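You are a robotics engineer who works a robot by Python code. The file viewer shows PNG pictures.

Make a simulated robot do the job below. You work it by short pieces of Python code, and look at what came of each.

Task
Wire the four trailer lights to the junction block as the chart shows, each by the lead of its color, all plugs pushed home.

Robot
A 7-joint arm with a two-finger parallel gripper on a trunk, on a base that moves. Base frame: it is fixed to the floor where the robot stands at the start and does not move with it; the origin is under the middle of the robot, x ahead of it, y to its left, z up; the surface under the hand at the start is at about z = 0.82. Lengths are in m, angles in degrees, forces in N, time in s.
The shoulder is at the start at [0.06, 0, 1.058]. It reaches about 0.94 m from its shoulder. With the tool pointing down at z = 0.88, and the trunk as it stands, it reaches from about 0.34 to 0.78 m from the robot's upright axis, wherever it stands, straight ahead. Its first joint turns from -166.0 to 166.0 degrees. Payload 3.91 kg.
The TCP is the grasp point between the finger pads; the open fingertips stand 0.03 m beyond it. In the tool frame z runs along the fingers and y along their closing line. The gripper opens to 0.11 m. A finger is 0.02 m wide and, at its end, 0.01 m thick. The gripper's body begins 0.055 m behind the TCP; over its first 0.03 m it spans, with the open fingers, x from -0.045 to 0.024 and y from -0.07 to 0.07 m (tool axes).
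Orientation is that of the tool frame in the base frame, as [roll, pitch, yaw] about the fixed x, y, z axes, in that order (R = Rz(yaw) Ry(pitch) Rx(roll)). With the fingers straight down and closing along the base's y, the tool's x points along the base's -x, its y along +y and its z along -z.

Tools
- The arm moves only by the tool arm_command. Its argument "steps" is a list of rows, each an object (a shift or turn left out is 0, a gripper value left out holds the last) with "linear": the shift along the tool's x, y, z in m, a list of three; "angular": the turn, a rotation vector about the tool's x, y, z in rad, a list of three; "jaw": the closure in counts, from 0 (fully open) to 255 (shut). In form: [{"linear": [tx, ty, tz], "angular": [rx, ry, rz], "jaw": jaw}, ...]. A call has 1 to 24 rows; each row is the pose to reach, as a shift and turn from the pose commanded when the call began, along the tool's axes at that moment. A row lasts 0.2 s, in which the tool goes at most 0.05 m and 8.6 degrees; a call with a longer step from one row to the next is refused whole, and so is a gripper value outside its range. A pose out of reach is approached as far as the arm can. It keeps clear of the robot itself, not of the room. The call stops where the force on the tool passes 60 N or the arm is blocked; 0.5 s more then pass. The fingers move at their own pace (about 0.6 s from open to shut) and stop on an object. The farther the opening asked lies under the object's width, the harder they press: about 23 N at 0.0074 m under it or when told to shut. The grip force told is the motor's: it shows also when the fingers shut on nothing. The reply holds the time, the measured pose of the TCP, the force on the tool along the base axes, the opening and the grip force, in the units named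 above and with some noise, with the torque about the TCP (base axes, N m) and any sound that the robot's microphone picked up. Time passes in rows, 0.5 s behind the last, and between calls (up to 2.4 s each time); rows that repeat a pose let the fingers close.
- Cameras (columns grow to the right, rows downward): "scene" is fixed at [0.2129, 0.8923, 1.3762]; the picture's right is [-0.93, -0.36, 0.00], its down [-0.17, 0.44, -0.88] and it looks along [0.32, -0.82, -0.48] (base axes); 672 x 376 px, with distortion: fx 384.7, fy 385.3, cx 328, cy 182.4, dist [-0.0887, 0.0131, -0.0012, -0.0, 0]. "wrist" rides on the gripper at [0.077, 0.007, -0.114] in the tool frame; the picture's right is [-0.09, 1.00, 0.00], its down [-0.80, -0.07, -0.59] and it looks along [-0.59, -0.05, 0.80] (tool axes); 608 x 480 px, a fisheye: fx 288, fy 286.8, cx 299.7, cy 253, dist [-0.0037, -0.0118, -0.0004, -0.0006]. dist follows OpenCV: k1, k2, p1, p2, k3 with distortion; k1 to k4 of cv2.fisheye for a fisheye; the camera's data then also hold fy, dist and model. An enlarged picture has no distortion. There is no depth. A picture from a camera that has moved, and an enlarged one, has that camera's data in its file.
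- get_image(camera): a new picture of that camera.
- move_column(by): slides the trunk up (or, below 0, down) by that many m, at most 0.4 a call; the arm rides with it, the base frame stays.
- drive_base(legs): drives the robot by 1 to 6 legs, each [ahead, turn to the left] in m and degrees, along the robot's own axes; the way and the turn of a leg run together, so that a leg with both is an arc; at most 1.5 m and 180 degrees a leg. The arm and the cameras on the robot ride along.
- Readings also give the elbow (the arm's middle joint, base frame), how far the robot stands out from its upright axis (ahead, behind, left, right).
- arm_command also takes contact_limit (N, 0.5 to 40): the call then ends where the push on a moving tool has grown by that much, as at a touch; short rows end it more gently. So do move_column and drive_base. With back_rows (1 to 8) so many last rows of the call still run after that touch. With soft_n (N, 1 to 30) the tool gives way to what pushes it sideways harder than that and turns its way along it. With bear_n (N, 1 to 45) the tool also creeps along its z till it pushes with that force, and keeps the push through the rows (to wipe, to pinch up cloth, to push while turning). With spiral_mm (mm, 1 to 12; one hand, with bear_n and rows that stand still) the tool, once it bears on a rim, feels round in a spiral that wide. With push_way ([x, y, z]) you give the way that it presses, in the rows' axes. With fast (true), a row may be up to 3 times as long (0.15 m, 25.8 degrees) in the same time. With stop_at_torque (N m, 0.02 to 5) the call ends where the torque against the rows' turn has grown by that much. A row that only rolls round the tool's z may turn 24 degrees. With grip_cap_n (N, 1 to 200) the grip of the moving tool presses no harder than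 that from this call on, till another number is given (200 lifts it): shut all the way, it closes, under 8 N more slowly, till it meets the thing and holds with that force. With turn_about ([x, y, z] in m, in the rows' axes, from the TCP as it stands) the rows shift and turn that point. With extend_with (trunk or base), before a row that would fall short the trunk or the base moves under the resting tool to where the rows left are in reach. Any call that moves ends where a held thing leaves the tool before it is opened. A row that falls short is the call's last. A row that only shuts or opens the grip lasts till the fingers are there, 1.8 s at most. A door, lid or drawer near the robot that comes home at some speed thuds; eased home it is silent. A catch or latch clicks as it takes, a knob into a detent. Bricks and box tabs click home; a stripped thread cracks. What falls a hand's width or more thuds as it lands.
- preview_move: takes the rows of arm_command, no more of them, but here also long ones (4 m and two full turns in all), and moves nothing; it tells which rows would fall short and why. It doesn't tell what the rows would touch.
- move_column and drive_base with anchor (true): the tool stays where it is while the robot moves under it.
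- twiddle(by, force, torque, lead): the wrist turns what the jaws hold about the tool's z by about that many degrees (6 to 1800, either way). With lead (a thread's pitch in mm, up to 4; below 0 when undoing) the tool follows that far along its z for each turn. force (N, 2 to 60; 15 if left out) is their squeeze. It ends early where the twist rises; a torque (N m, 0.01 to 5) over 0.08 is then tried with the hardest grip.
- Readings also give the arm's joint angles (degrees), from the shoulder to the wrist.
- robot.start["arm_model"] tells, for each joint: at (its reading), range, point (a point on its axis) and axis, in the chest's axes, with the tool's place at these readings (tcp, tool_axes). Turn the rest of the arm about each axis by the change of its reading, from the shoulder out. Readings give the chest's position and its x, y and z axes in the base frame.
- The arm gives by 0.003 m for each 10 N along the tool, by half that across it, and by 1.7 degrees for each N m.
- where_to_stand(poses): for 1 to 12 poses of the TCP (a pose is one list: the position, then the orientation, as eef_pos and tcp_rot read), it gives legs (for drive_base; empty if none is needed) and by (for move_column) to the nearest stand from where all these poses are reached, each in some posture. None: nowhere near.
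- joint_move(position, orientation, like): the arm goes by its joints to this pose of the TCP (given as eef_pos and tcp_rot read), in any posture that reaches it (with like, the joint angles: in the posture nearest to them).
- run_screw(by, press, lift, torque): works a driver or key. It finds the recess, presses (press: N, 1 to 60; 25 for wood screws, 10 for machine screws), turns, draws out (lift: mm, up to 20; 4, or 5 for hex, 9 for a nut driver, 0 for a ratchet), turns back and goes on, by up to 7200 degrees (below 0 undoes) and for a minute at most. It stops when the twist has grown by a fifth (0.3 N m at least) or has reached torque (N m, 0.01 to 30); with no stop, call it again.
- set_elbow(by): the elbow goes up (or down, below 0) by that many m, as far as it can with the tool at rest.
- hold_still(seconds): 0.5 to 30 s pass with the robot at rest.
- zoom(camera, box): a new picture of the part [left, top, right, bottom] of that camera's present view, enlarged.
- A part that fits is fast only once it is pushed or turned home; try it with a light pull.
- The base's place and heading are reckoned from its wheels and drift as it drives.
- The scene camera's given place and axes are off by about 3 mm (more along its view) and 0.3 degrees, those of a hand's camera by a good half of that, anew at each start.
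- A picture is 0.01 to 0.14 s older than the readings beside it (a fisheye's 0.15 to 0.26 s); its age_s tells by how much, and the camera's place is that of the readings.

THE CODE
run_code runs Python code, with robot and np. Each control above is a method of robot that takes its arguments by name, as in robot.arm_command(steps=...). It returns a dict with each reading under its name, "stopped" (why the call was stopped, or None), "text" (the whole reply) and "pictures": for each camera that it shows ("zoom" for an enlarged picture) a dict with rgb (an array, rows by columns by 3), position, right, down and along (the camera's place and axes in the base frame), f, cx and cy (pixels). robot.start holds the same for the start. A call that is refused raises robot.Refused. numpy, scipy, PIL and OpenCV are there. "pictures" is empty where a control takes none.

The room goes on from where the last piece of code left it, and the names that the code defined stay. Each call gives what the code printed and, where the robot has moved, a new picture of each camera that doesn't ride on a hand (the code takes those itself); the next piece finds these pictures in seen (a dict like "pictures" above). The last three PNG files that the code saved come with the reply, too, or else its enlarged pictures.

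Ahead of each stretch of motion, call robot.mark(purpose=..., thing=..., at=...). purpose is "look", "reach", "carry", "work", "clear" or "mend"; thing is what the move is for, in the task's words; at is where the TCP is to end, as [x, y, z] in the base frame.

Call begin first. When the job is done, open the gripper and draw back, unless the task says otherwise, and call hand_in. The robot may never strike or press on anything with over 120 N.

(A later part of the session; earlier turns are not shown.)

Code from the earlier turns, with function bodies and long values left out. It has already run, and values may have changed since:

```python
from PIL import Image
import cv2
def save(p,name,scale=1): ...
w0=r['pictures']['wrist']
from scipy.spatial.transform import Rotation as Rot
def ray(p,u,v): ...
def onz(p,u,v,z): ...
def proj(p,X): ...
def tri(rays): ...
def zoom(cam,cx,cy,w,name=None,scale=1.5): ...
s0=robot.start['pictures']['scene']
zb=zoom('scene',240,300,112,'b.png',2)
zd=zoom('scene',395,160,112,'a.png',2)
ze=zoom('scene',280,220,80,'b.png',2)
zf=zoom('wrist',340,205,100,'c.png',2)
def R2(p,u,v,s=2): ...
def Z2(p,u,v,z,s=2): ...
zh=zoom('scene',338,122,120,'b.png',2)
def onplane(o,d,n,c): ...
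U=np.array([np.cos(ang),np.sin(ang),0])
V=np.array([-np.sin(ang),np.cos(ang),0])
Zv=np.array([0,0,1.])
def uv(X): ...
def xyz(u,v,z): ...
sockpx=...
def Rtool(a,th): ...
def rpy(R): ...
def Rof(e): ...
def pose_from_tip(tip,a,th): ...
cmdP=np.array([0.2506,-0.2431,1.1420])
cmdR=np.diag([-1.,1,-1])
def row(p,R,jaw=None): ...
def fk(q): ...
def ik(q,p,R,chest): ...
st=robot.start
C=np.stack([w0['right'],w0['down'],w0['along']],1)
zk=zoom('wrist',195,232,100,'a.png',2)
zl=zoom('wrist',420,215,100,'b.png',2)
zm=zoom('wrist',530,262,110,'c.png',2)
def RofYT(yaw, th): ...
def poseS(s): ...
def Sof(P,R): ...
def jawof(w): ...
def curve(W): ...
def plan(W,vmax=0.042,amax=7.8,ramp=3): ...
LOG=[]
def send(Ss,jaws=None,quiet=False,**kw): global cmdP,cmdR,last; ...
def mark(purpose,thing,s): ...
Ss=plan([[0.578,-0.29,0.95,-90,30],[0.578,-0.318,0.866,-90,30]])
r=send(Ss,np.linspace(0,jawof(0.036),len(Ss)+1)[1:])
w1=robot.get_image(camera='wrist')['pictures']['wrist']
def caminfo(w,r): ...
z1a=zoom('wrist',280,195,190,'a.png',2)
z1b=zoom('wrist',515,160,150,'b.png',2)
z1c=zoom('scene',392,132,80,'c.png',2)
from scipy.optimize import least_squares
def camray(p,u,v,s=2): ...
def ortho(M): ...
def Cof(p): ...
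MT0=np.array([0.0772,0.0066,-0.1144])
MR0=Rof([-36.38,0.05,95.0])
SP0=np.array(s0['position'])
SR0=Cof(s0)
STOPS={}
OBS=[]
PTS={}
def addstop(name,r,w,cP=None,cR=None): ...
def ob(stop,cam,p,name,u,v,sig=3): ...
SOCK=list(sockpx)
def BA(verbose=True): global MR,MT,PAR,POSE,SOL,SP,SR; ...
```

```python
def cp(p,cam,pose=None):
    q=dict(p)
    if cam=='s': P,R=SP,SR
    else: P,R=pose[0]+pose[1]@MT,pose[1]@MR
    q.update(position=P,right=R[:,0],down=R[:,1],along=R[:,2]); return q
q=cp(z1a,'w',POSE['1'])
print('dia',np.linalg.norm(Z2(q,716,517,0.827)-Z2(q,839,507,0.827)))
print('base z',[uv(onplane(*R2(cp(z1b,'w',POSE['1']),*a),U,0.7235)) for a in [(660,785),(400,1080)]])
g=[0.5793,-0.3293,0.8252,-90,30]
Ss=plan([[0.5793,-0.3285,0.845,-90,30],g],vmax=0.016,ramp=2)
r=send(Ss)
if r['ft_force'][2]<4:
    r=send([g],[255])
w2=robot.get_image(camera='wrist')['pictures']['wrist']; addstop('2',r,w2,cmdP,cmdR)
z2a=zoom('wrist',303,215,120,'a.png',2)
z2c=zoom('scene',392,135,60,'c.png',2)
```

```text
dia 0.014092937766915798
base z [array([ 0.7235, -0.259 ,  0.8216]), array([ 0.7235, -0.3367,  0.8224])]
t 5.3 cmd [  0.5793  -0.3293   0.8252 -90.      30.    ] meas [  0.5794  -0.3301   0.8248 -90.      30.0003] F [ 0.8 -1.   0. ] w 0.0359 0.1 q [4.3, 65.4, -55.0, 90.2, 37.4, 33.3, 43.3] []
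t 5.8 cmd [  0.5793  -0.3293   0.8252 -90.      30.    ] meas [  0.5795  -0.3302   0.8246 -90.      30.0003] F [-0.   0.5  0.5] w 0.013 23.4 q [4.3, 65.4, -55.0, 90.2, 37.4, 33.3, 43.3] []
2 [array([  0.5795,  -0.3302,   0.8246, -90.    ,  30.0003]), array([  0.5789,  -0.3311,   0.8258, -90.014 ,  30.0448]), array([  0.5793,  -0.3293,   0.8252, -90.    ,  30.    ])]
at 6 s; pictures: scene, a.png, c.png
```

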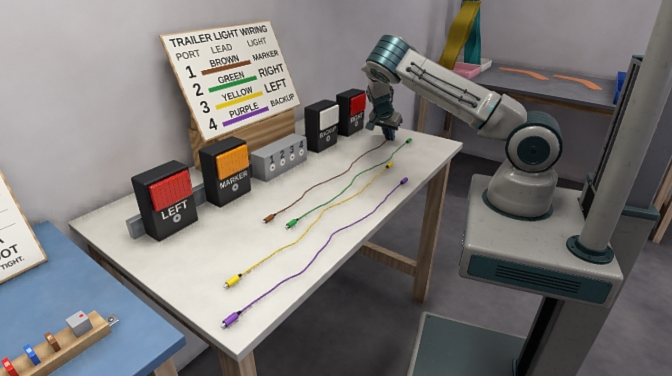

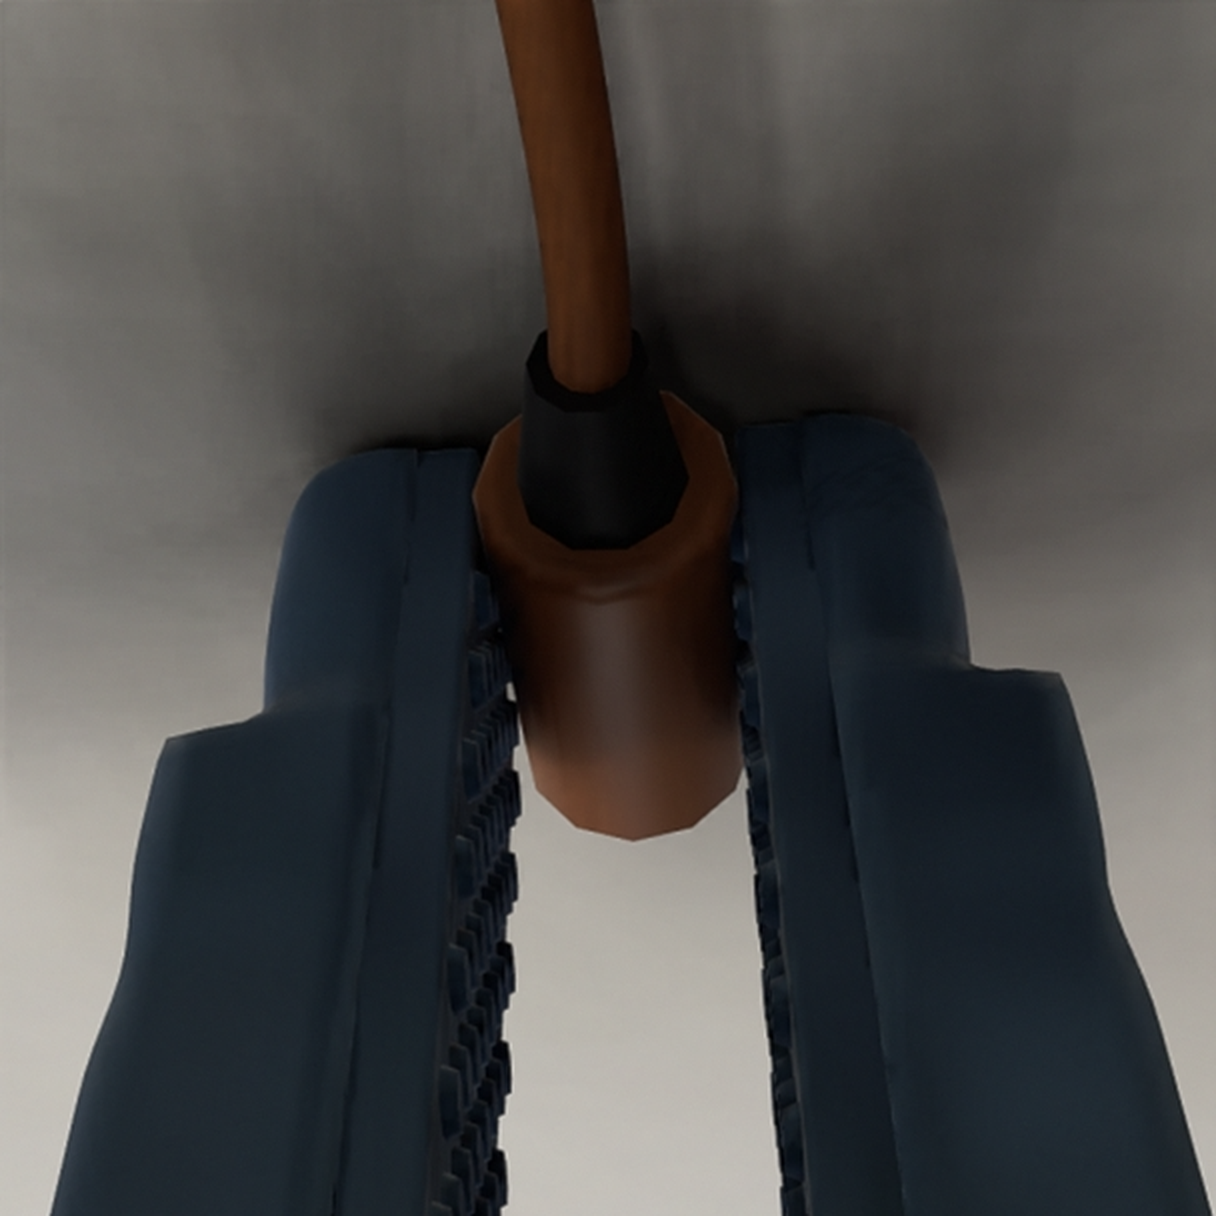

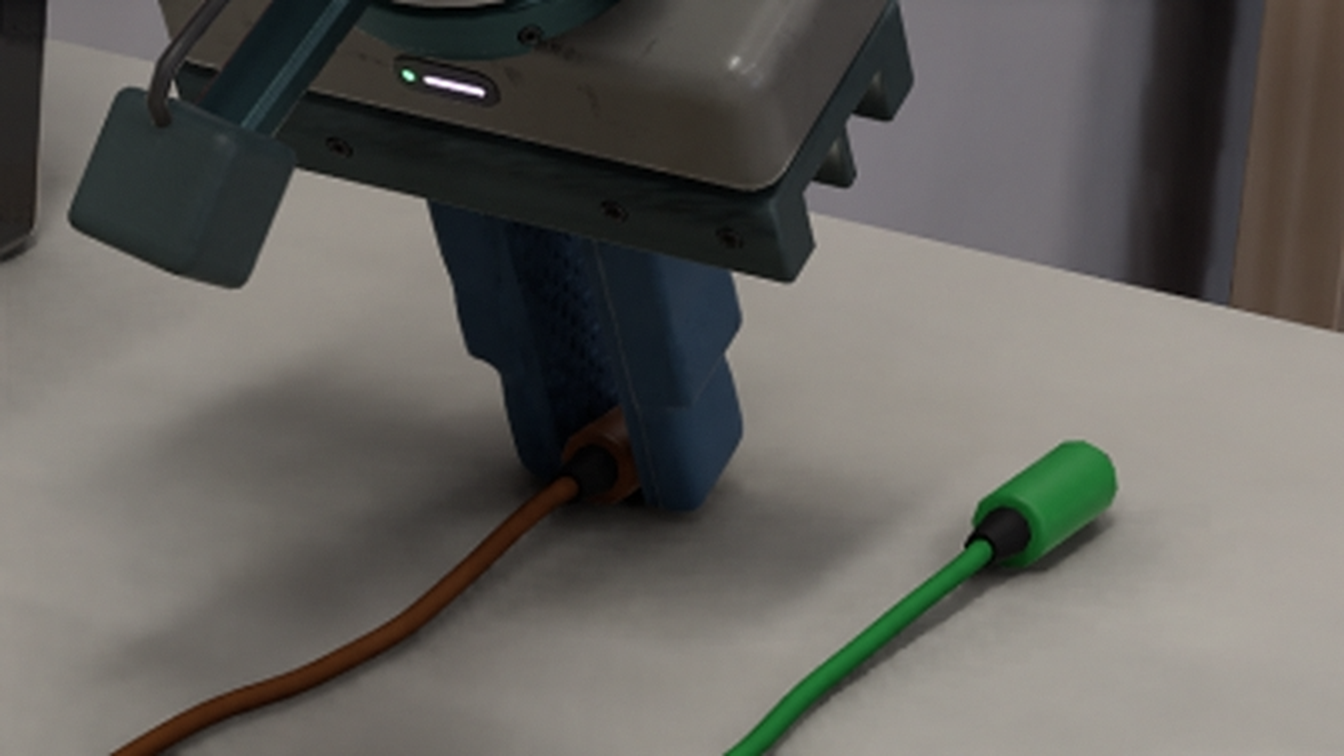

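```python
tgt=[0.677,0.1694,0.8582,0,30]
Ss=plan([[0.582,-0.325,0.90,-86,30],[0.62,-0.15,0.95,-40,30],[0.64,0.15,0.93,0,30],[0.655,0.1694,0.865,0,30],tgt])
print(len(Ss),robot.preview_move(steps=[row(*poseS(s)) for s in Ss])['text'])
mark('carry','brown lead plug to port 1',tgt)
r=send(Ss)
w3=robot.get_image(camera='wrist')['pictures']['wrist']; addstop('3',r,w3,cmdP,cmdR); save(w3,'b.png',2)
z3a=zoom('wrist',303,215,120,'a.png',2)
z3c=zoom('scene',282,166,60,'c.png',2)
```

```text
18 every row is in reach
t 9.9 cmd [ 0.677   0.1694  0.8582  0.     30.    ] meas [ 0.6761  0.1688  0.8584 -0.0006 29.8003] F [ 1.3 -0.2  0.3] w 0.013 22.6 q [-17.0, 43.4, -19.9, 100.8, 22.7, 9.8, -1.0] []
3 [array([ 0.6761,  0.1688,  0.8584, -0.0006, 29.8003]), array([ 0.6758,  0.1689,  0.8587, -0.1423, 29.8437]), array([ 0.677 ,  0.1694,  0.8582,  0.    , 30.    ])]
at 10 s; pictures: scene, b.png, a.png, c.png
```

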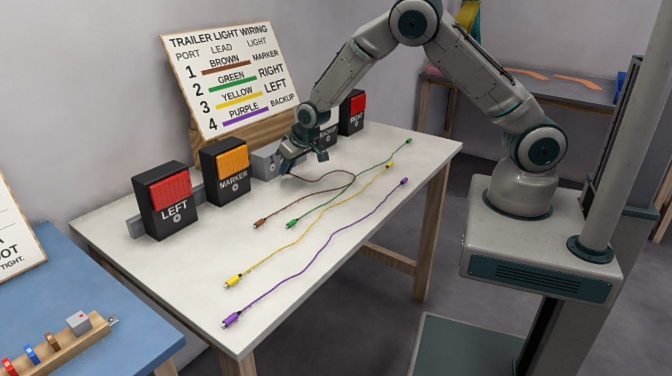

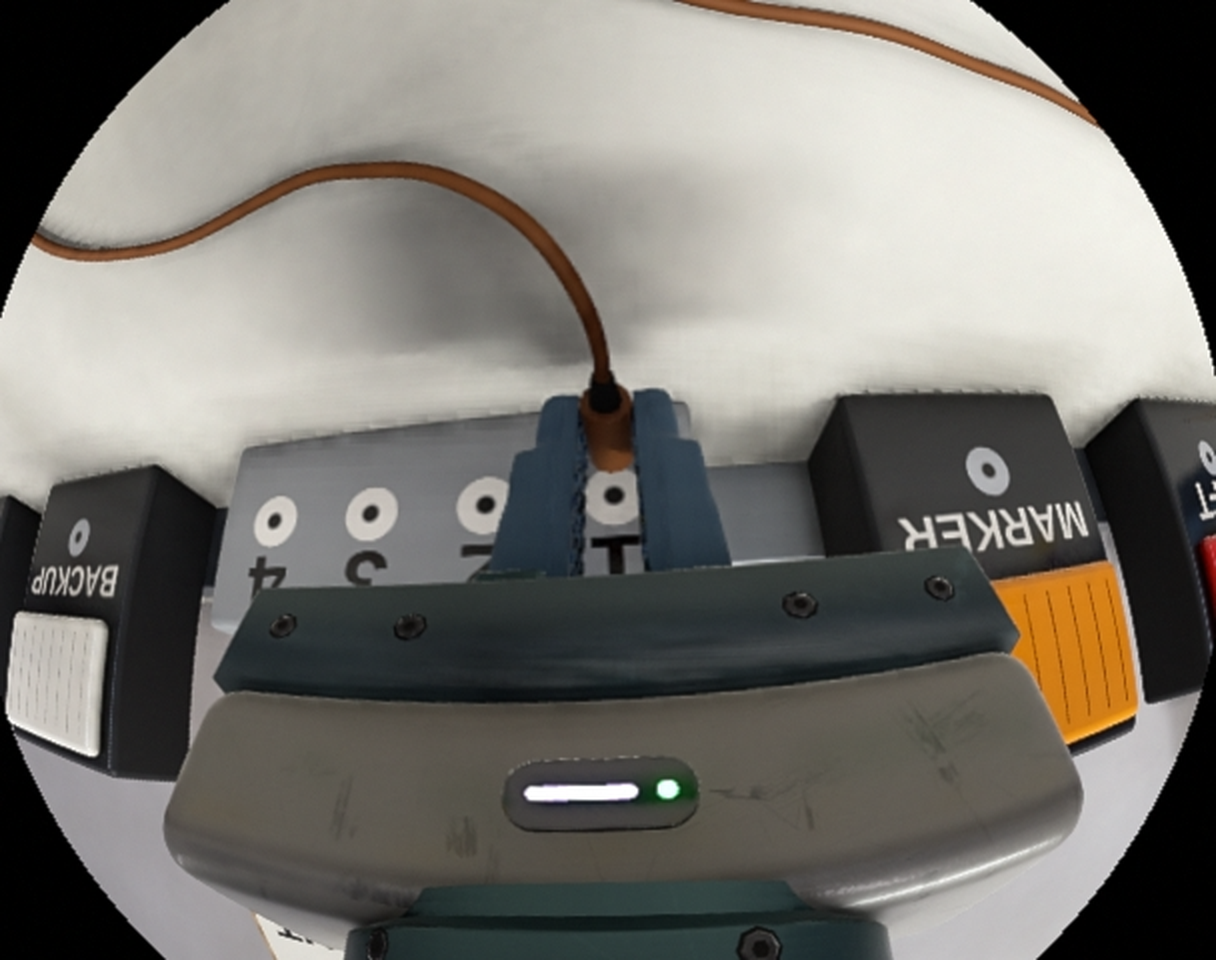

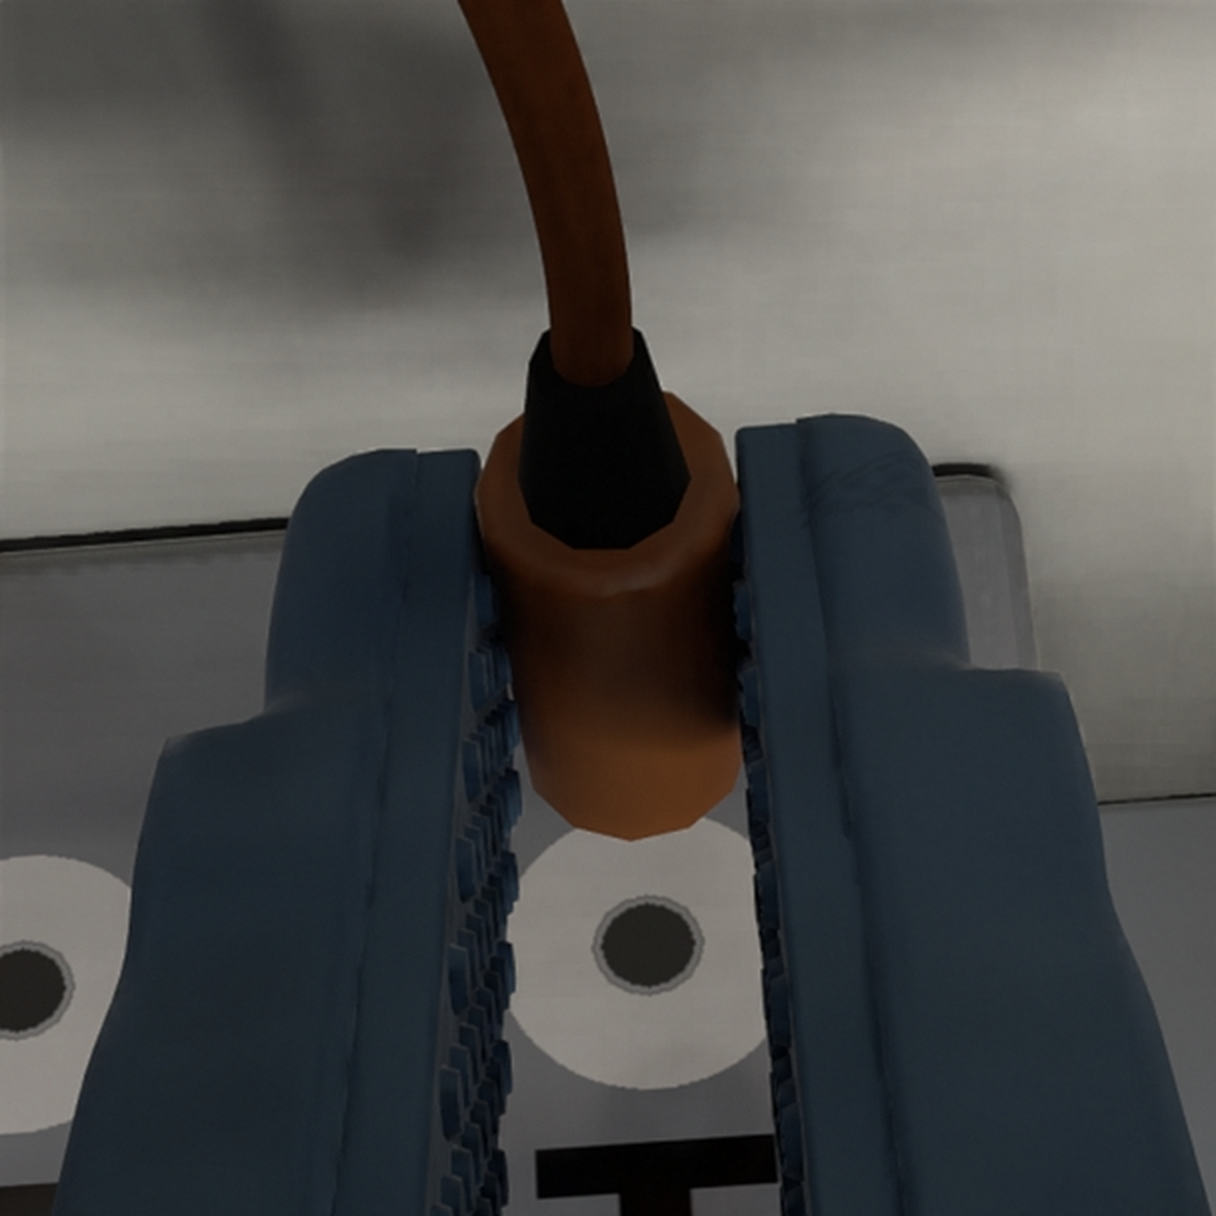

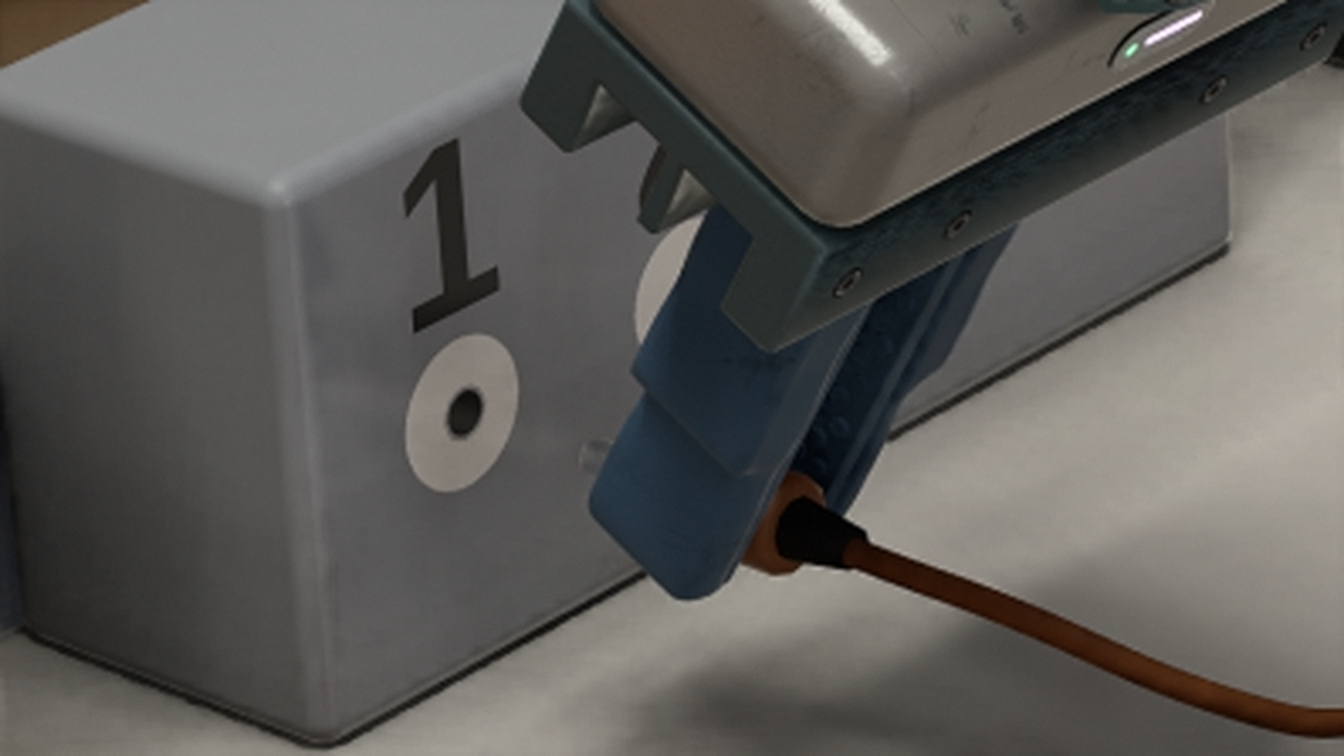

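```python
def holefind(p,guess,rad):
    """centre of dark hole near guess (native px), returns 2x coords"""
    g=cv2.GaussianBlur(np.asarray(p['rgb']).astype(np.float32).mean(2),(0,0),0.7)
    x0,y0=int(max(0,guess[0]-rad)),int(max(0,guess[1]-rad)); sub=g[y0:int(guess[1]+rad),x0:int(guess[0]+rad)]
    th=(np.percentile(sub,2)+np.percentile(sub,90))/2
    n,lab,stt,cen=cv2.connectedComponentsWithStats((sub<th).astype(np.uint8))
    best=None
    for i in range(1,n):
        x,y,w,h,a=stt[i]
        if x==0 or y==0 or x+w>=sub.shape[1] or y+h>=sub.shape[0] or a<15: continue
        d=np.hypot(cen[i][0]+x0-guess[0],cen[i][1]+y0-guess[1])
        if best is None or d<best[0]: best=(d,cen[i]+[x0,y0],(w,h,a))
    if best is None: return None
    return (best[1]+.5)*2-.5,best[2]
def findsocks(stop,w,names,size=60):
    pose=STOPS[stop][:2]; tiles=[]
    for k in names:
        u,v=proj(cp(w,'w',pose),PTS[k])[0]
        z=zoom('wrist',min(max(u,size/2),608-size/2),v,size)
        q=cp(z,'w',pose); g=proj(q,PTS[k])[0]; rad=np.abs(proj(q,[PTS[k]+0.013*Zv,PTS[k]+0.013*V])-g).max()
        h=holefind(z,g,rad); im=np.array(z['rgb']).astype(np.uint8).copy()
        if h is not None:
            ob(stop,'w',z,k,*h[0]); cv2.drawMarker(im,tuple(int(round(a/2)) for a in h[0]),(255,0,0),cv2.MARKER_CROSS,15)
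        print(k,g*2,h); tiles.append(cv2.resize(im,(304,304)))
    return np.hstack(tiles)
Image.fromarray(findsocks('3',w3,['3','4','MARKER','BACKUP'])).save('a.png')
ob('3','w',z3a,'1',648,945);ob('3','w',z3a,'2',18,990,6)
for n,a,b in [('S+o',848,283),('S+i',959,224),('S-i',1214,90),('S-o',1313,38)]: ob('3','s',z3c,n,a,b)
for n,a,b in [('S-o',730,237),('S-i',614,211),('S+i',339,148)]: ob('2','s',z2c,n,a,b)
ob('3','w',z3a,'F+-',478,449);ob('3','w',z3a,'F++',735,428)
BA()
def inhand(z,stop,boot,front,yaw=0,th=30):
    q=cp(z,'w',POSE[stop]); P,R=POSE[stop]
    out=[uv(onplane(*R2(q,*a),R[:,1],R[:,1]@P)) for a in (boot,front)]
    return out
qw=cp(z3a,'w',POSE['3']); qs=cp(z3c,'s')
X,e=tri([R2(qw,591,358),R2(qs,855,549)]); print('boot end',uv(X),e)
X,e=tri([R2(qw,607,487),R2(qs,787,525)]); print('rear',uv(X),e)
print('pin tip',uv(onplane(*R2(qs,580,450),V,Sof(*POSE['3'])[1])))
print('front top',uv(Z2(qw,632,841,0.867)))
```

```text
3 [638.6306 605.3178] (array([620.9365, 609.166 ]), (np.int32(75), np.int32(70), np.int32(3844)))
4 [658.4048 600.5704] (array([645.8734, 604.2873]), (np.int32(65), np.int32(63), np.int32(2962)))
MARKER [539.2379 629.008 ] (array([504.5154, 630.7719]), (np.int32(63), np.int32(51), np.int32(2332)))
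BACKUP [718.9977 584.6323] (array([712.3945, 587.1764]), (np.int32(31), np.int32(28), np.int32(550)))
cost 7.632286205387416 n 73 scene [-0.0031  0.0024 -0.0002] [-0.0081  0.0826 -0.2715] wrist [-0.001  -0.002   0.0022] [ 0.28   -0.0678  0.0361] tool [ 0.0097  0.0007  0.0235  0.0251  0.0457 -0.0642]
big []
1 [0.722  0.1682 0.8595] [0.001  0.0006 0.0007]
2 [0.722  0.122  0.8595] [0.0009 0.0008 0.0007]
3 [0.7219 0.0762 0.8595] [0.0009 0.0009 0.0007]
4 [0.7219 0.0301 0.8595] [0.0008 0.0011 0.0007]
BACKUP [ 0.7219 -0.1212  0.8595] [0.0008 0.002  0.0007]
LEFT [0.722  0.5088 0.8595] [0.0015 0.0014 0.0007]
MARKER [0.722  0.3188 0.8595] [0.0012 0.0008 0.0007]
RIGHT [ 0.7219 -0.3107  0.8595] [0.0011 0.002  0.0007]
Rbl [ 0.7227 -0.2684  0.8746] [0.0019 0.0028 0.0016]
Rtl [ 0.7223 -0.2682  0.895 ] [0.0019 0.0028 0.0014]
brRb [ 0.5792 -0.3055  0.8267] [0.0005 0.0008 0.0007]
brRc [ 0.5792 -0.3295  0.8268] [0.0005 0.001  0.0007]
grLb [0.513  0.3015 0.8269] [0.001  0.0012 0.0007]
grLc [0.5136 0.3267 0.8269] [0.0011 0.0013 0.0007]
grRb [ 0.5113 -0.3223  0.8268] [0.0007 0.0009 0.0007]
grRc [ 0.511  -0.3465  0.8269] [0.0007 0.001  0.0007]
puLb [0.4031 0.6022 0.8268] [0.0014 0.0015 0.0007]
puLc [0.4041 0.6271 0.8269] [0.0015 0.0015 0.0007]
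puRb [ 0.3852 -0.0207  0.8268] [0.0007 0.0008 0.0007]
puRc [ 0.3846 -0.0454  0.8268] [0.0007 0.0007 0.0007]
yeLb [0.4774 0.5306 0.8269] [0.0014 0.0014 0.0007]
yeLc [0.4776 0.5558 0.8268] [0.0014 0.0015 0.0007]
yeRb [ 0.4722 -0.0929  0.8269] [0.0007 0.0008 0.0007]
yeRc [ 0.472  -0.1173  0.8269] [0.0007 0.0008 0.0007]
last stop [ 0.6763  0.1691  0.8584 -0.054  29.8874]
boot end [0.6511 0.1692 0.8605] [4.5918777511642244e-05, 4.591877751145566e-05]
rear [0.6628 0.1692 0.8603] [0.0001521241422907671, 0.0001521241422908716]
pin tip [0.6997 0.1691 0.8607]
front top [0.6906 0.1685 0.867 ]
at 10 s; pictures: a.png
```

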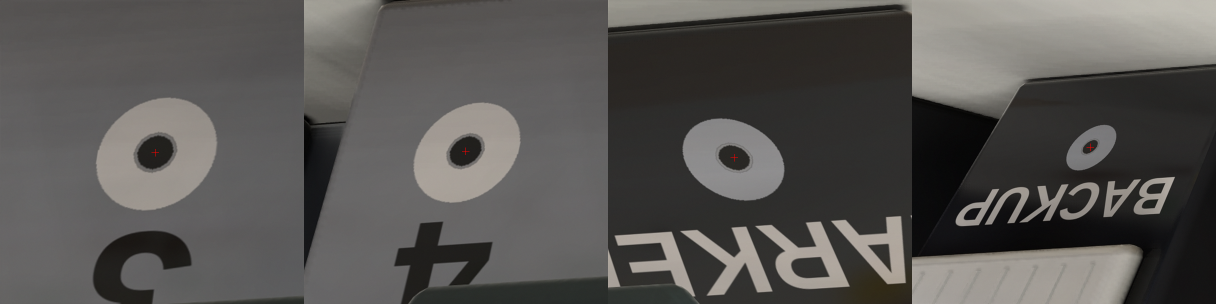

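```python
c=Sof(cmdP,cmdR); v1=c[1]-0.0006; z1=c[2]-0.0009
Ss=[[0.682,(c[1]+v1)/2,(c[2]+z1)/2,0,30]]+[[u,v1,z1,0,30] for u in (0.687,0.692,0.697,0.700,0.703,0.706,0.708,0.710,0.7115)]
mark('work','push brown plug into port 1',Ss[-1])
r=send(Ss,contact_limit=22); print(r['text'])
z4a=zoom('wrist',303,215,120,'a.png',2)
z4c=zoom('scene',282,166,60,'c.png',2)
```

```text
t 12.4 cmd [ 0.7115  0.1688  0.8573  0.     30.    ] meas [ 0.7066  0.1686  0.8582  0.1    29.6   ] F [-8.9 -0.5  0.6] w 0.013 22.9 q [-15.4, 46.9, -20.3, 93.6, 22.2, 13.8, -0.8] []
t: 12.4
eef_pos: [0.7119, -0.0125, 0.8843]
tcp_rot: [-180.0, 29.6, 165.4]
ft_force: [-8.7, 1.8, 0.6]
torque: [0.0, 0.14, -0.02]
gripper_width: 0.013
grip_force: 22.9
joint angles: [-15.4, 46.9, -20.3, 93.6, 22.2, 13.8, -0.8]
elbow: [0.3559, 0.065, 1.2908]
joints allow a turn about the tool's z of: [210.0, -240.0]
trunk travel left (down, up): [-0.503, 0.107]
robot x, y, heading: [0.0032, 0.0018, -0.2]
stands out: [0.739, 0.25, 0.258, 0.258]
chest position: [-0.0012, -0.0005, 1.0586]
chest axes: [[1.0, 0.0003, 0.0007], [-0.0003, 1.0, -0.0002], [-0.0007, 0.0002, 1.0]]
at 12 s; pictures: scene, a.png, c.png
```

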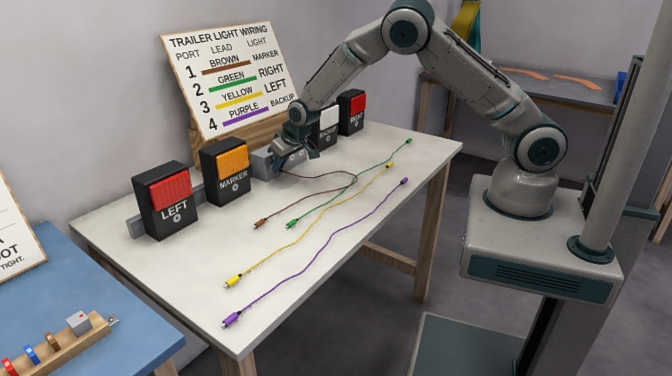

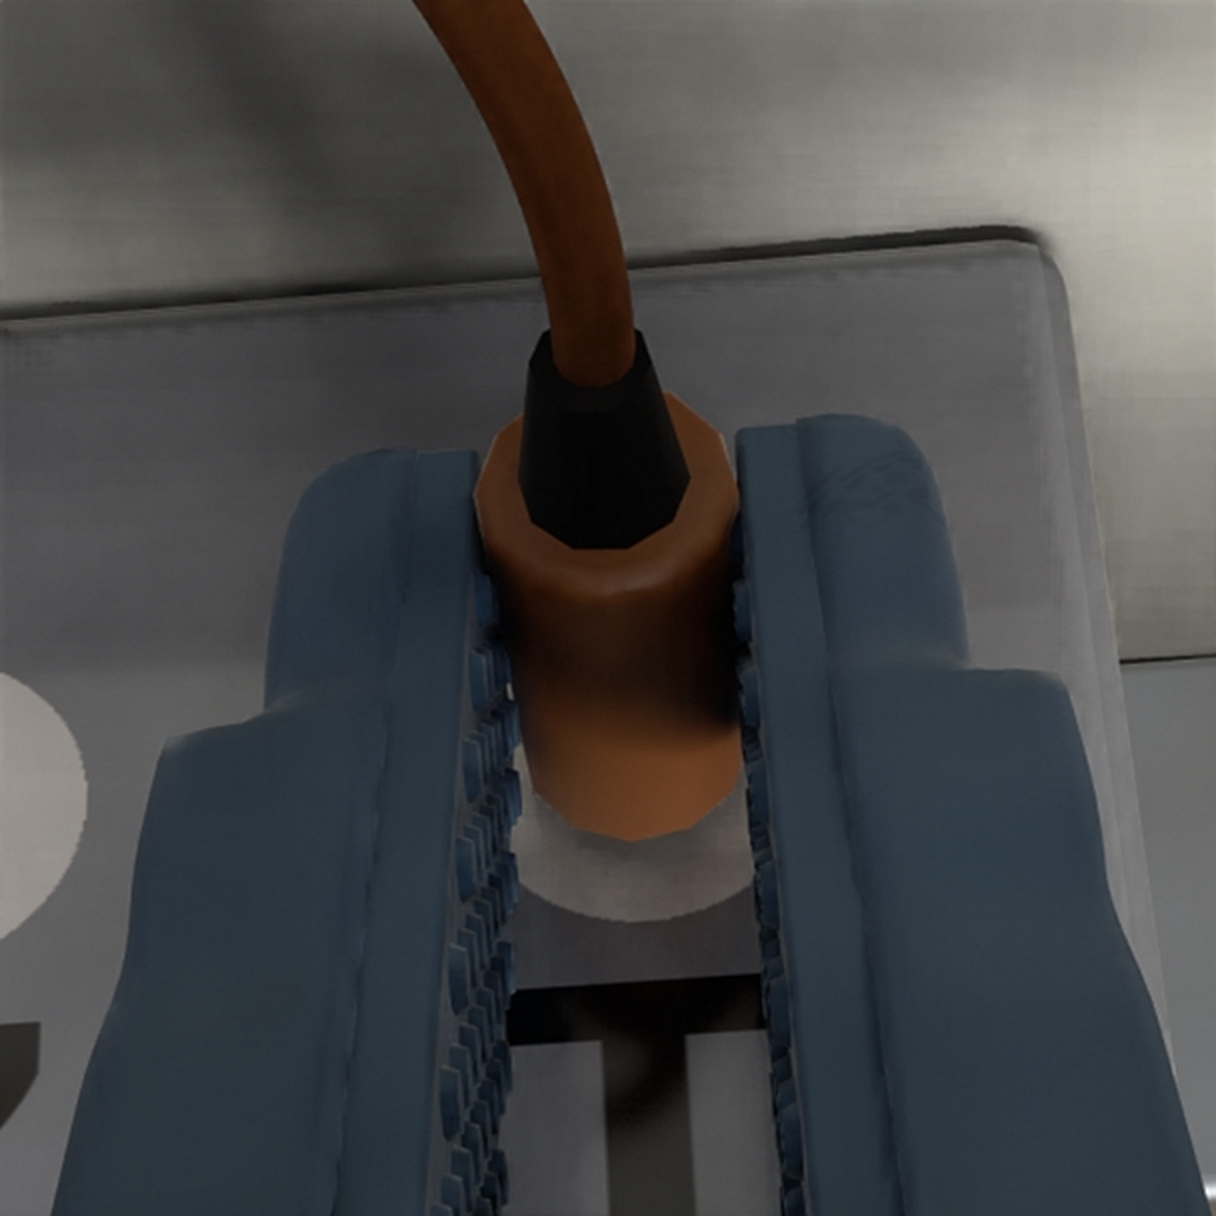

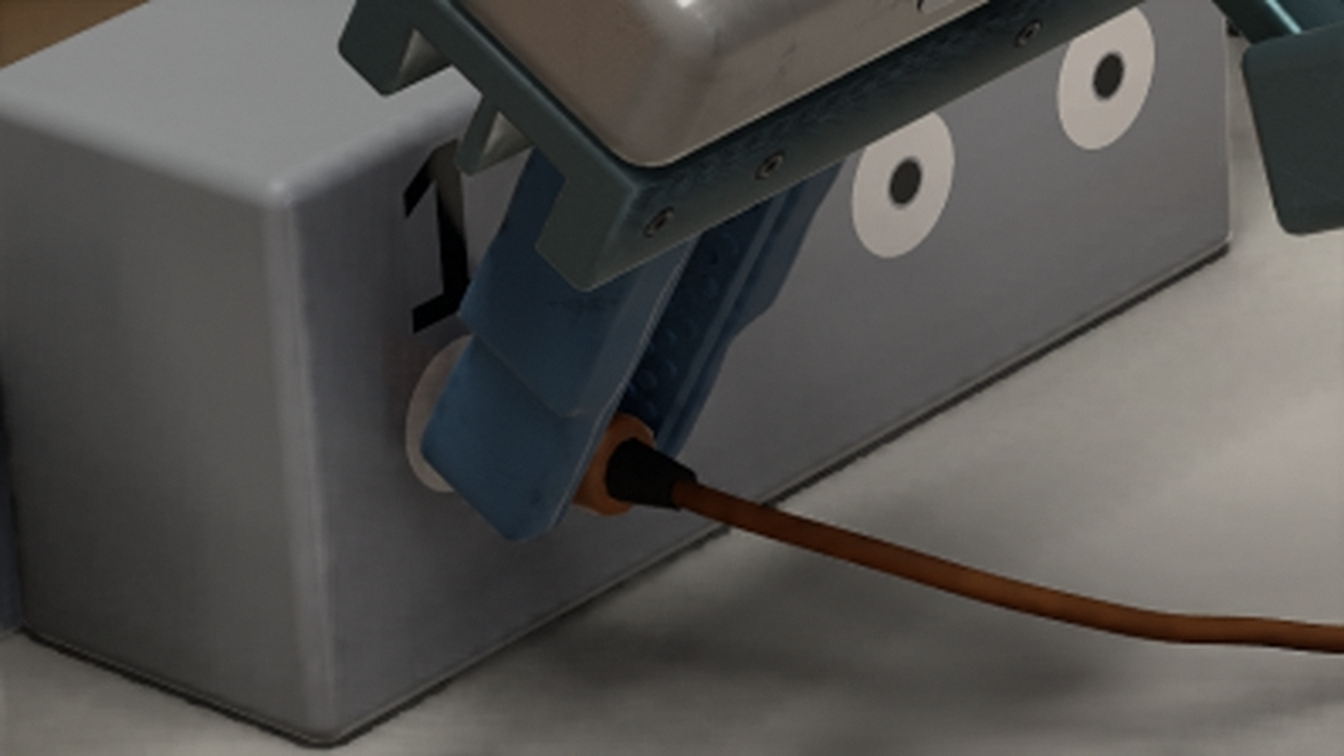

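```python
print('boot',uv(onplane(*R2(cp(z4c,'s'),684,491),V,0.1684)))
r=send([[u,v1,z1,0,30] for u in (0.7135,0.7155)],contact_limit=14); print(r['text'])
z5a=zoom('wrist',303,215,120,'a.png',2)
z5c=zoom('scene',282,166,60,'c.png',2)
```

```text
boot [0.6818 0.1684 0.8596]
t 13.1 cmd [ 0.7155  0.1688  0.8573  0.     30.    ] meas [ 0.709   0.1683  0.8575  0.     29.4   ] F [-15.1  -1.2   2. ] w 0.013 23.0 q [-15.3, 47.3, -20.4, 92.9, 22.2, 14.4, -0.7] []
t: 13.1
eef_pos: [0.7142, -0.0134, 0.8836]
tcp_rot: [180.0, 29.4, 165.3]
ft_force: [-14.9, 2.7, 2.0]
torque: [0.02, 0.16, -0.03]
gripper_width: 0.013
grip_force: 23.0
joint angles: [-15.3, 47.3, -20.4, 92.9, 22.2, 14.4, -0.7]
elbow: [0.3588, 0.0638, 1.2897]
joints allow a turn about the tool's z of: [210.0, -240.0]
trunk travel left (down, up): [-0.503, 0.107]
robot x, y, heading: [0.0033, 0.0018, -0.2]
stands out: [0.74, 0.25, 0.258, 0.258]
chest position: [-0.0005, 0.0004, 1.0575]
chest axes: [[1.0, 0.0001, 0.0013], [-0.0001, 1.0, -0.0004], [-0.0013, 0.0004, 1.0]]
heard: snap
at 13 s; pictures: scene, a.png, c.png
```

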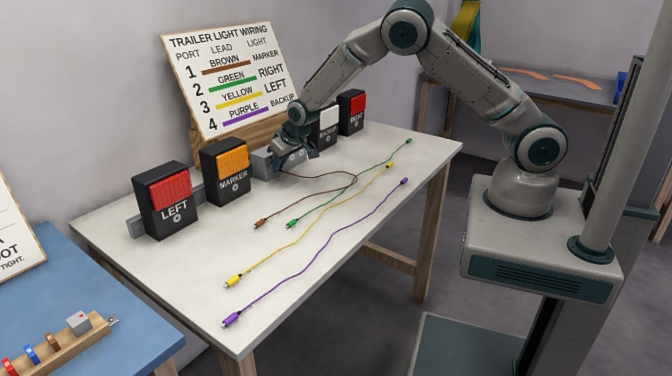

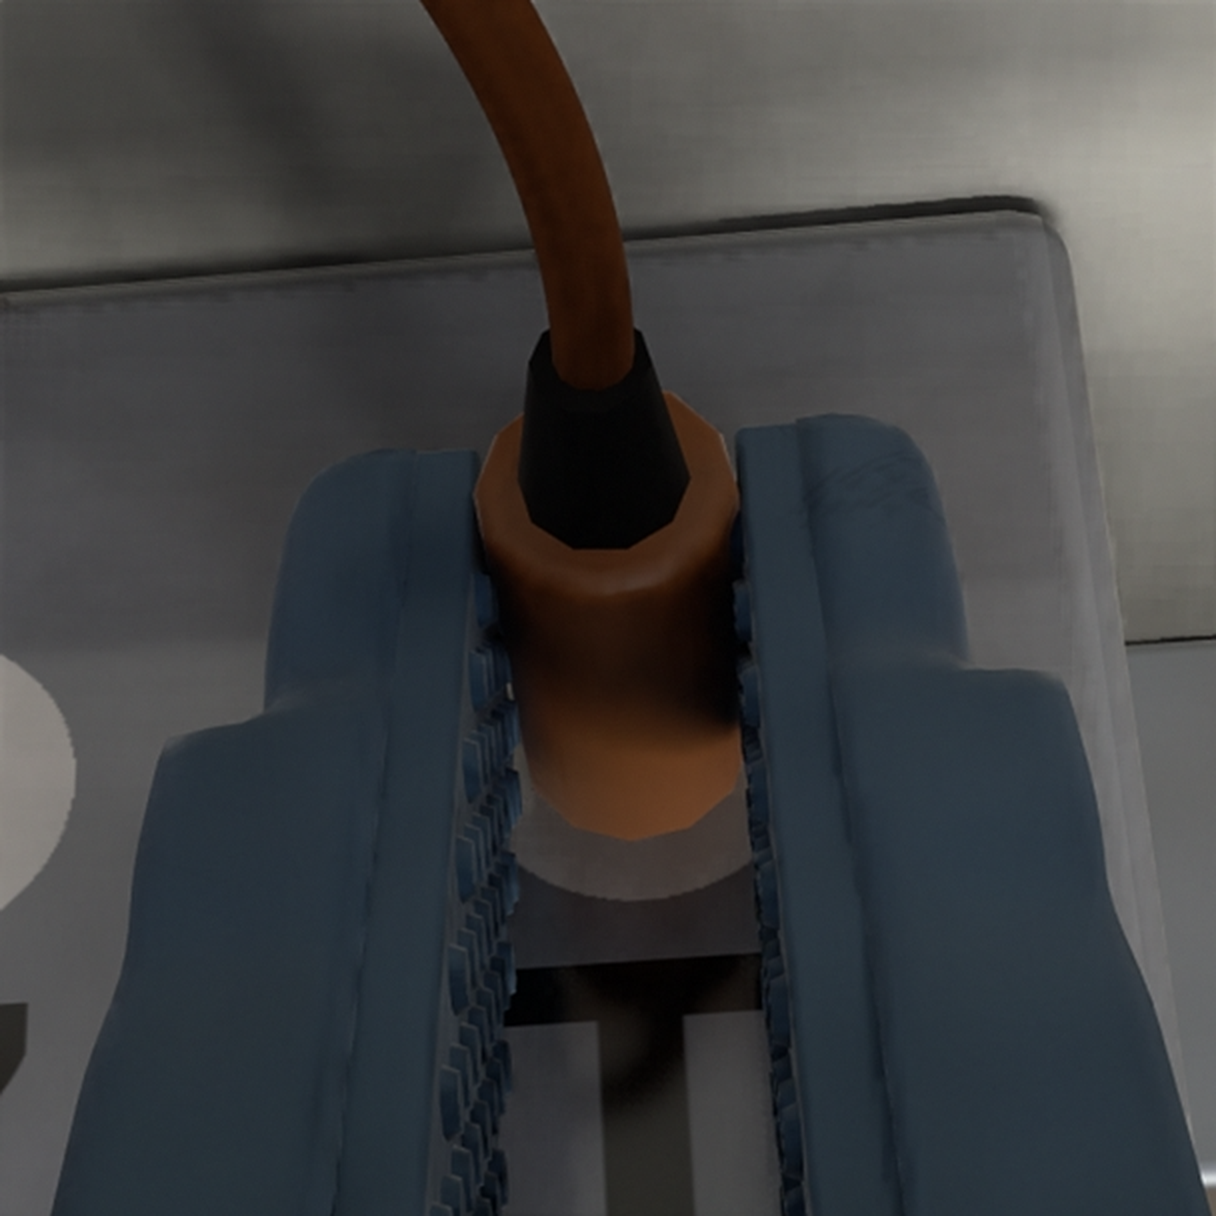

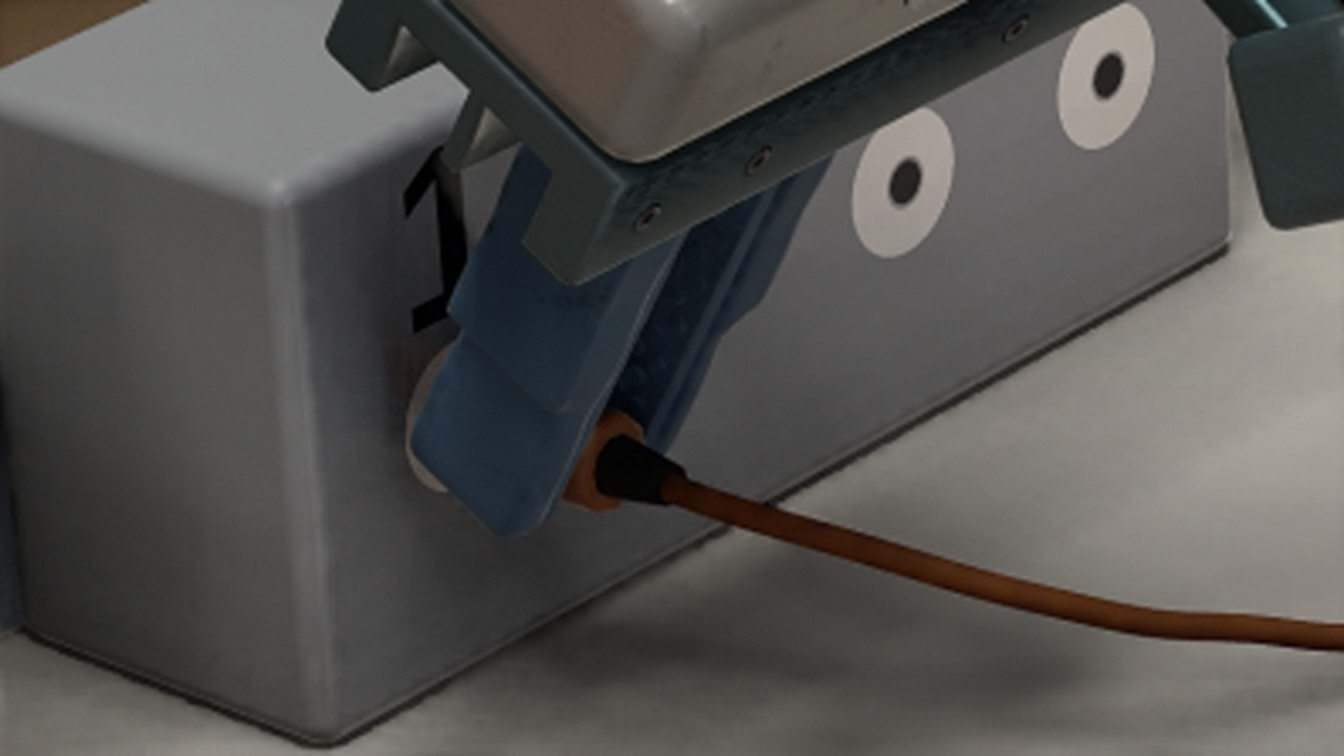

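```python
print('boot',uv(onplane(*R2(cp(z5c,'s'),673,487),V,0.1684)))
mark('work','light pull on brown plug in port 1',[0.708,v1,z1,0,30])
r=send([[u,v1,z1,0,30] for u in (0.711,0.708)]); print(r['text'].split('\n')[-1])
z6c=zoom('scene',282,166,60,'c.png',2)
z6a=zoom('scene',275,222,70,'a.png',2)
```

```text
boot [0.6837 0.1684 0.8596]
t 13.9 cmd [ 0.708   0.1688  0.8573  0.     30.    ] meas [ 0.709   0.1683  0.8573  0.     30.2   ] F [1.5 0.5 1.3] w 0.013 23.2 q [-15.5, 46.9, -20.3, 93.9, 22.3, 13.0, -0.7] []
chest axes: [[1.0, -0.0007, -0.0002], [0.0007, 1.0, -0.0002], [0.0002, 0.0002, 1.0]]
at 14 s; pictures: scene, c.png, a.png
```

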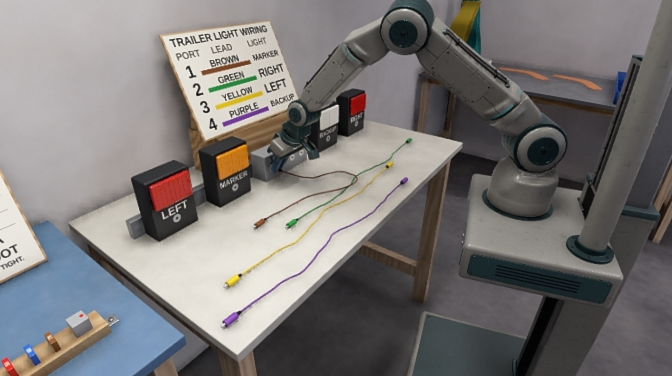

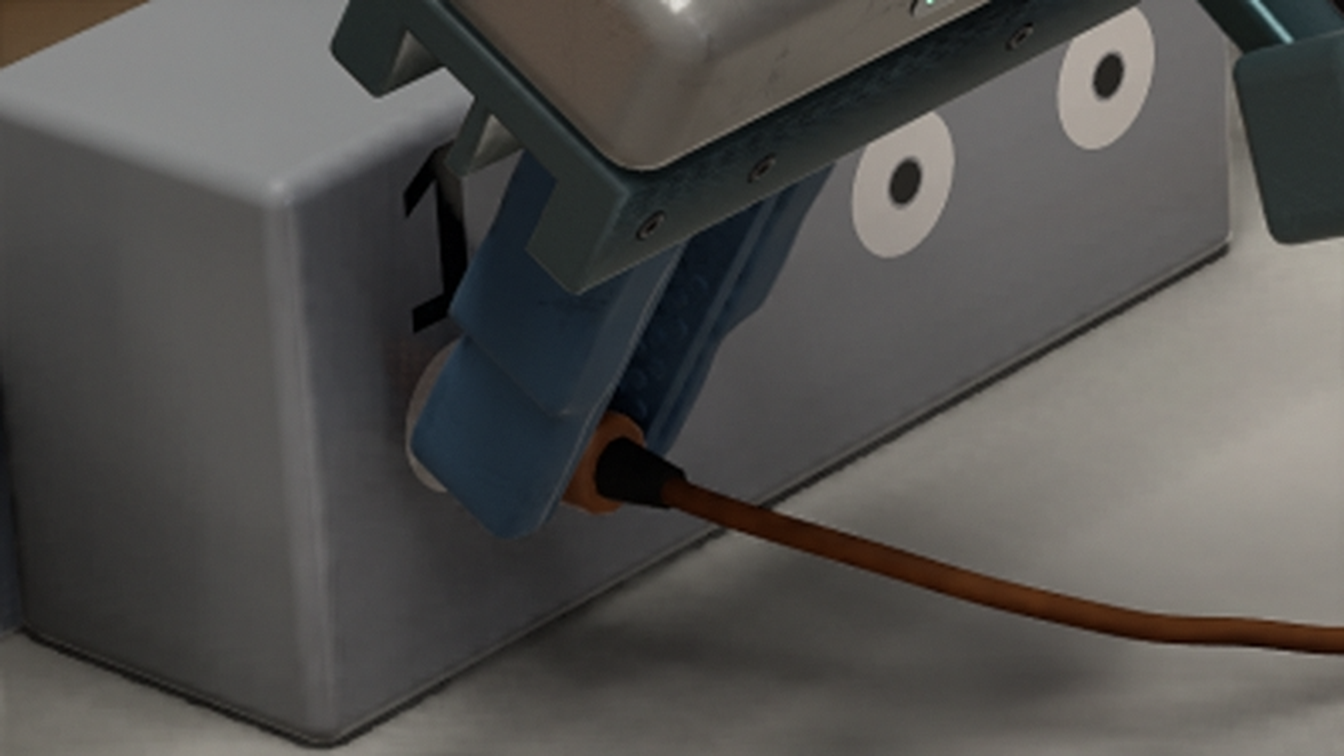

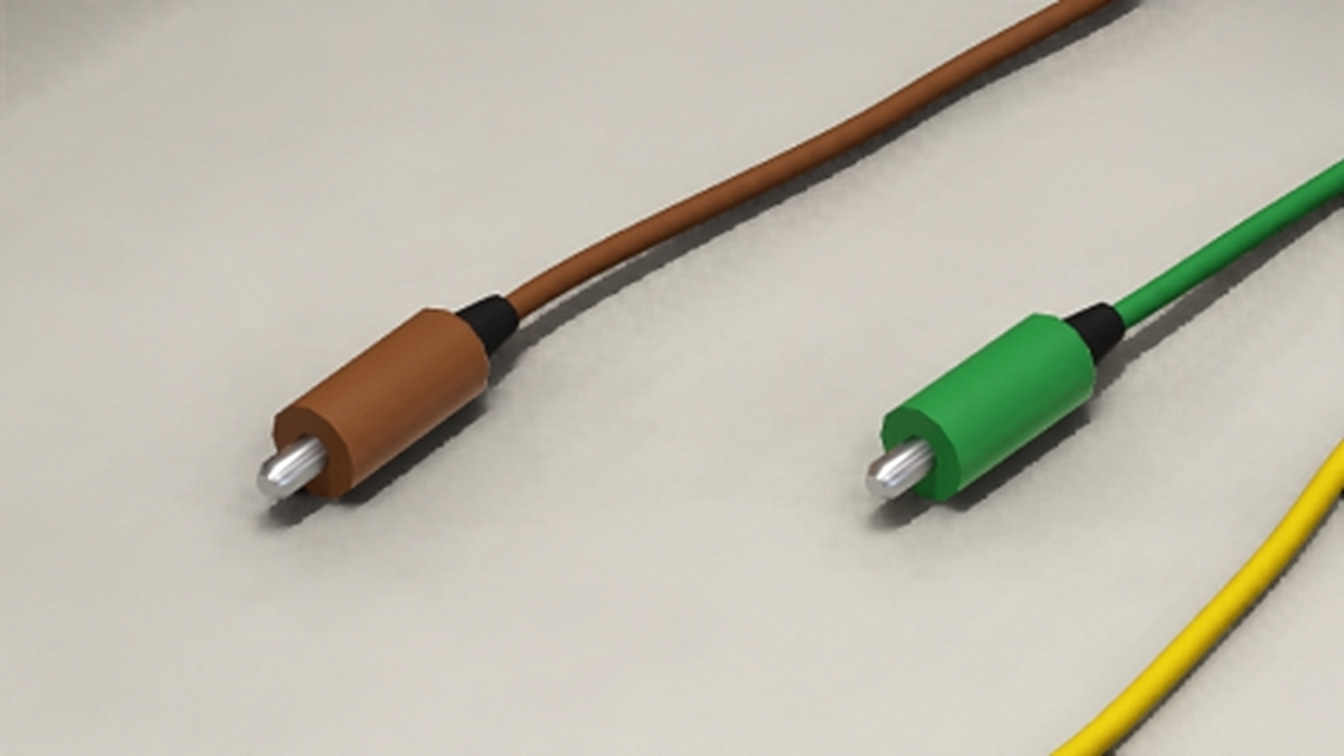

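```python
ZP=0.8268
def plugpose(z,front,boot,cam='s',pose=None):
    q=cp(z,cam,pose); a=uv(Z2(q,*front,ZP)); b=uv(Z2(q,*boot,ZP)); d=a-b; L=np.linalg.norm(d); d/=L
    c=(a-0.014*d+b+0.0255*d)/2
    print('plug',c,'len',round(L,4),'yaw',round(np.degrees(np.arctan2(d[1],d[0])),1)); return c,np.degrees(np.arctan2(d[1],d[0]))
cB,yB=plugpose(z6a,(313,452),(511,308)); cG,yG=plugpose(z6a,(921,454),(1116,318))
JO=jawof(0.034)
def release_and_reach(thing_old,thing,W,g):
    c=Sof(cmdP,cmdR)
    Ss=plan(W)
    pv=robot.preview_move(steps=[row(*poseS(s)) for s in Ss[:24]])['text']; print(len(Ss),pv)
    assert 'every row' in pv and len(Ss)<=24
    mark('clear',thing_old,c); c2=c.copy(); c2[0]+=0.0008
    send([c2],[JO],quiet=True); print('open',last['gripper_width'],last['text'].split('\n')[-1][:30])
    assert last['gripper_width']>0.028
    mark('reach',thing,g); return send(Ss)
g=[cB[0],cB[1],0.8252,yB,30]
W=[[0.685,v1,0.905,0,30],[0.62,0.26,0.93,45,30],[g[0],g[1]-0.008,0.90,yB,30],[g[0],g[1]-0.001,0.85,yB,30],g]
print(plan(W))
```

```text
plug [0.5795 0.3716 0.8268] len 0.0396 yaw 93.6
plug [0.514  0.3257 0.8268] len 0.0392 yaw 89.4
[[ 0.702   0.1695  0.8689  0.3675 30.    ]
 [ 0.6879  0.1762  0.8901  3.664  30.    ]
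 [ 0.6713  0.191   0.9067 10.9695 30.    ]
 [ 0.6588  0.2058  0.9147 18.2749 30.    ]
 [ 0.6481  0.2207  0.9191 25.5803 30.    ]
 [ 0.6383  0.2356  0.9218 32.8857 30.    ]
 [ 0.6292  0.2506  0.9231 40.1911 30.    ]
 [ 0.6208  0.2658  0.923  47.4965 30.    ]
 [ 0.6131  0.2811  0.9215 54.8019 30.    ]
 [ 0.606   0.2965  0.9189 62.1073 30.    ]
 [ 0.5997  0.312   0.9149 69.4127 30.    ]
 [ 0.5936  0.3277  0.9097 76.7181 30.    ]
 [ 0.5875  0.3436  0.9025 84.0235 30.    ]
 [ 0.5814  0.3604  0.8894 91.3289 30.    ]
 [ 0.5795  0.3691  0.8588 93.6314 30.    ]
 [ 0.5795  0.371   0.8364 93.6314 30.    ]
 [ 0.5795  0.3716  0.8252 93.6314 30.    ]]
at 14 s; pictures: none, as the robot has not moved
```

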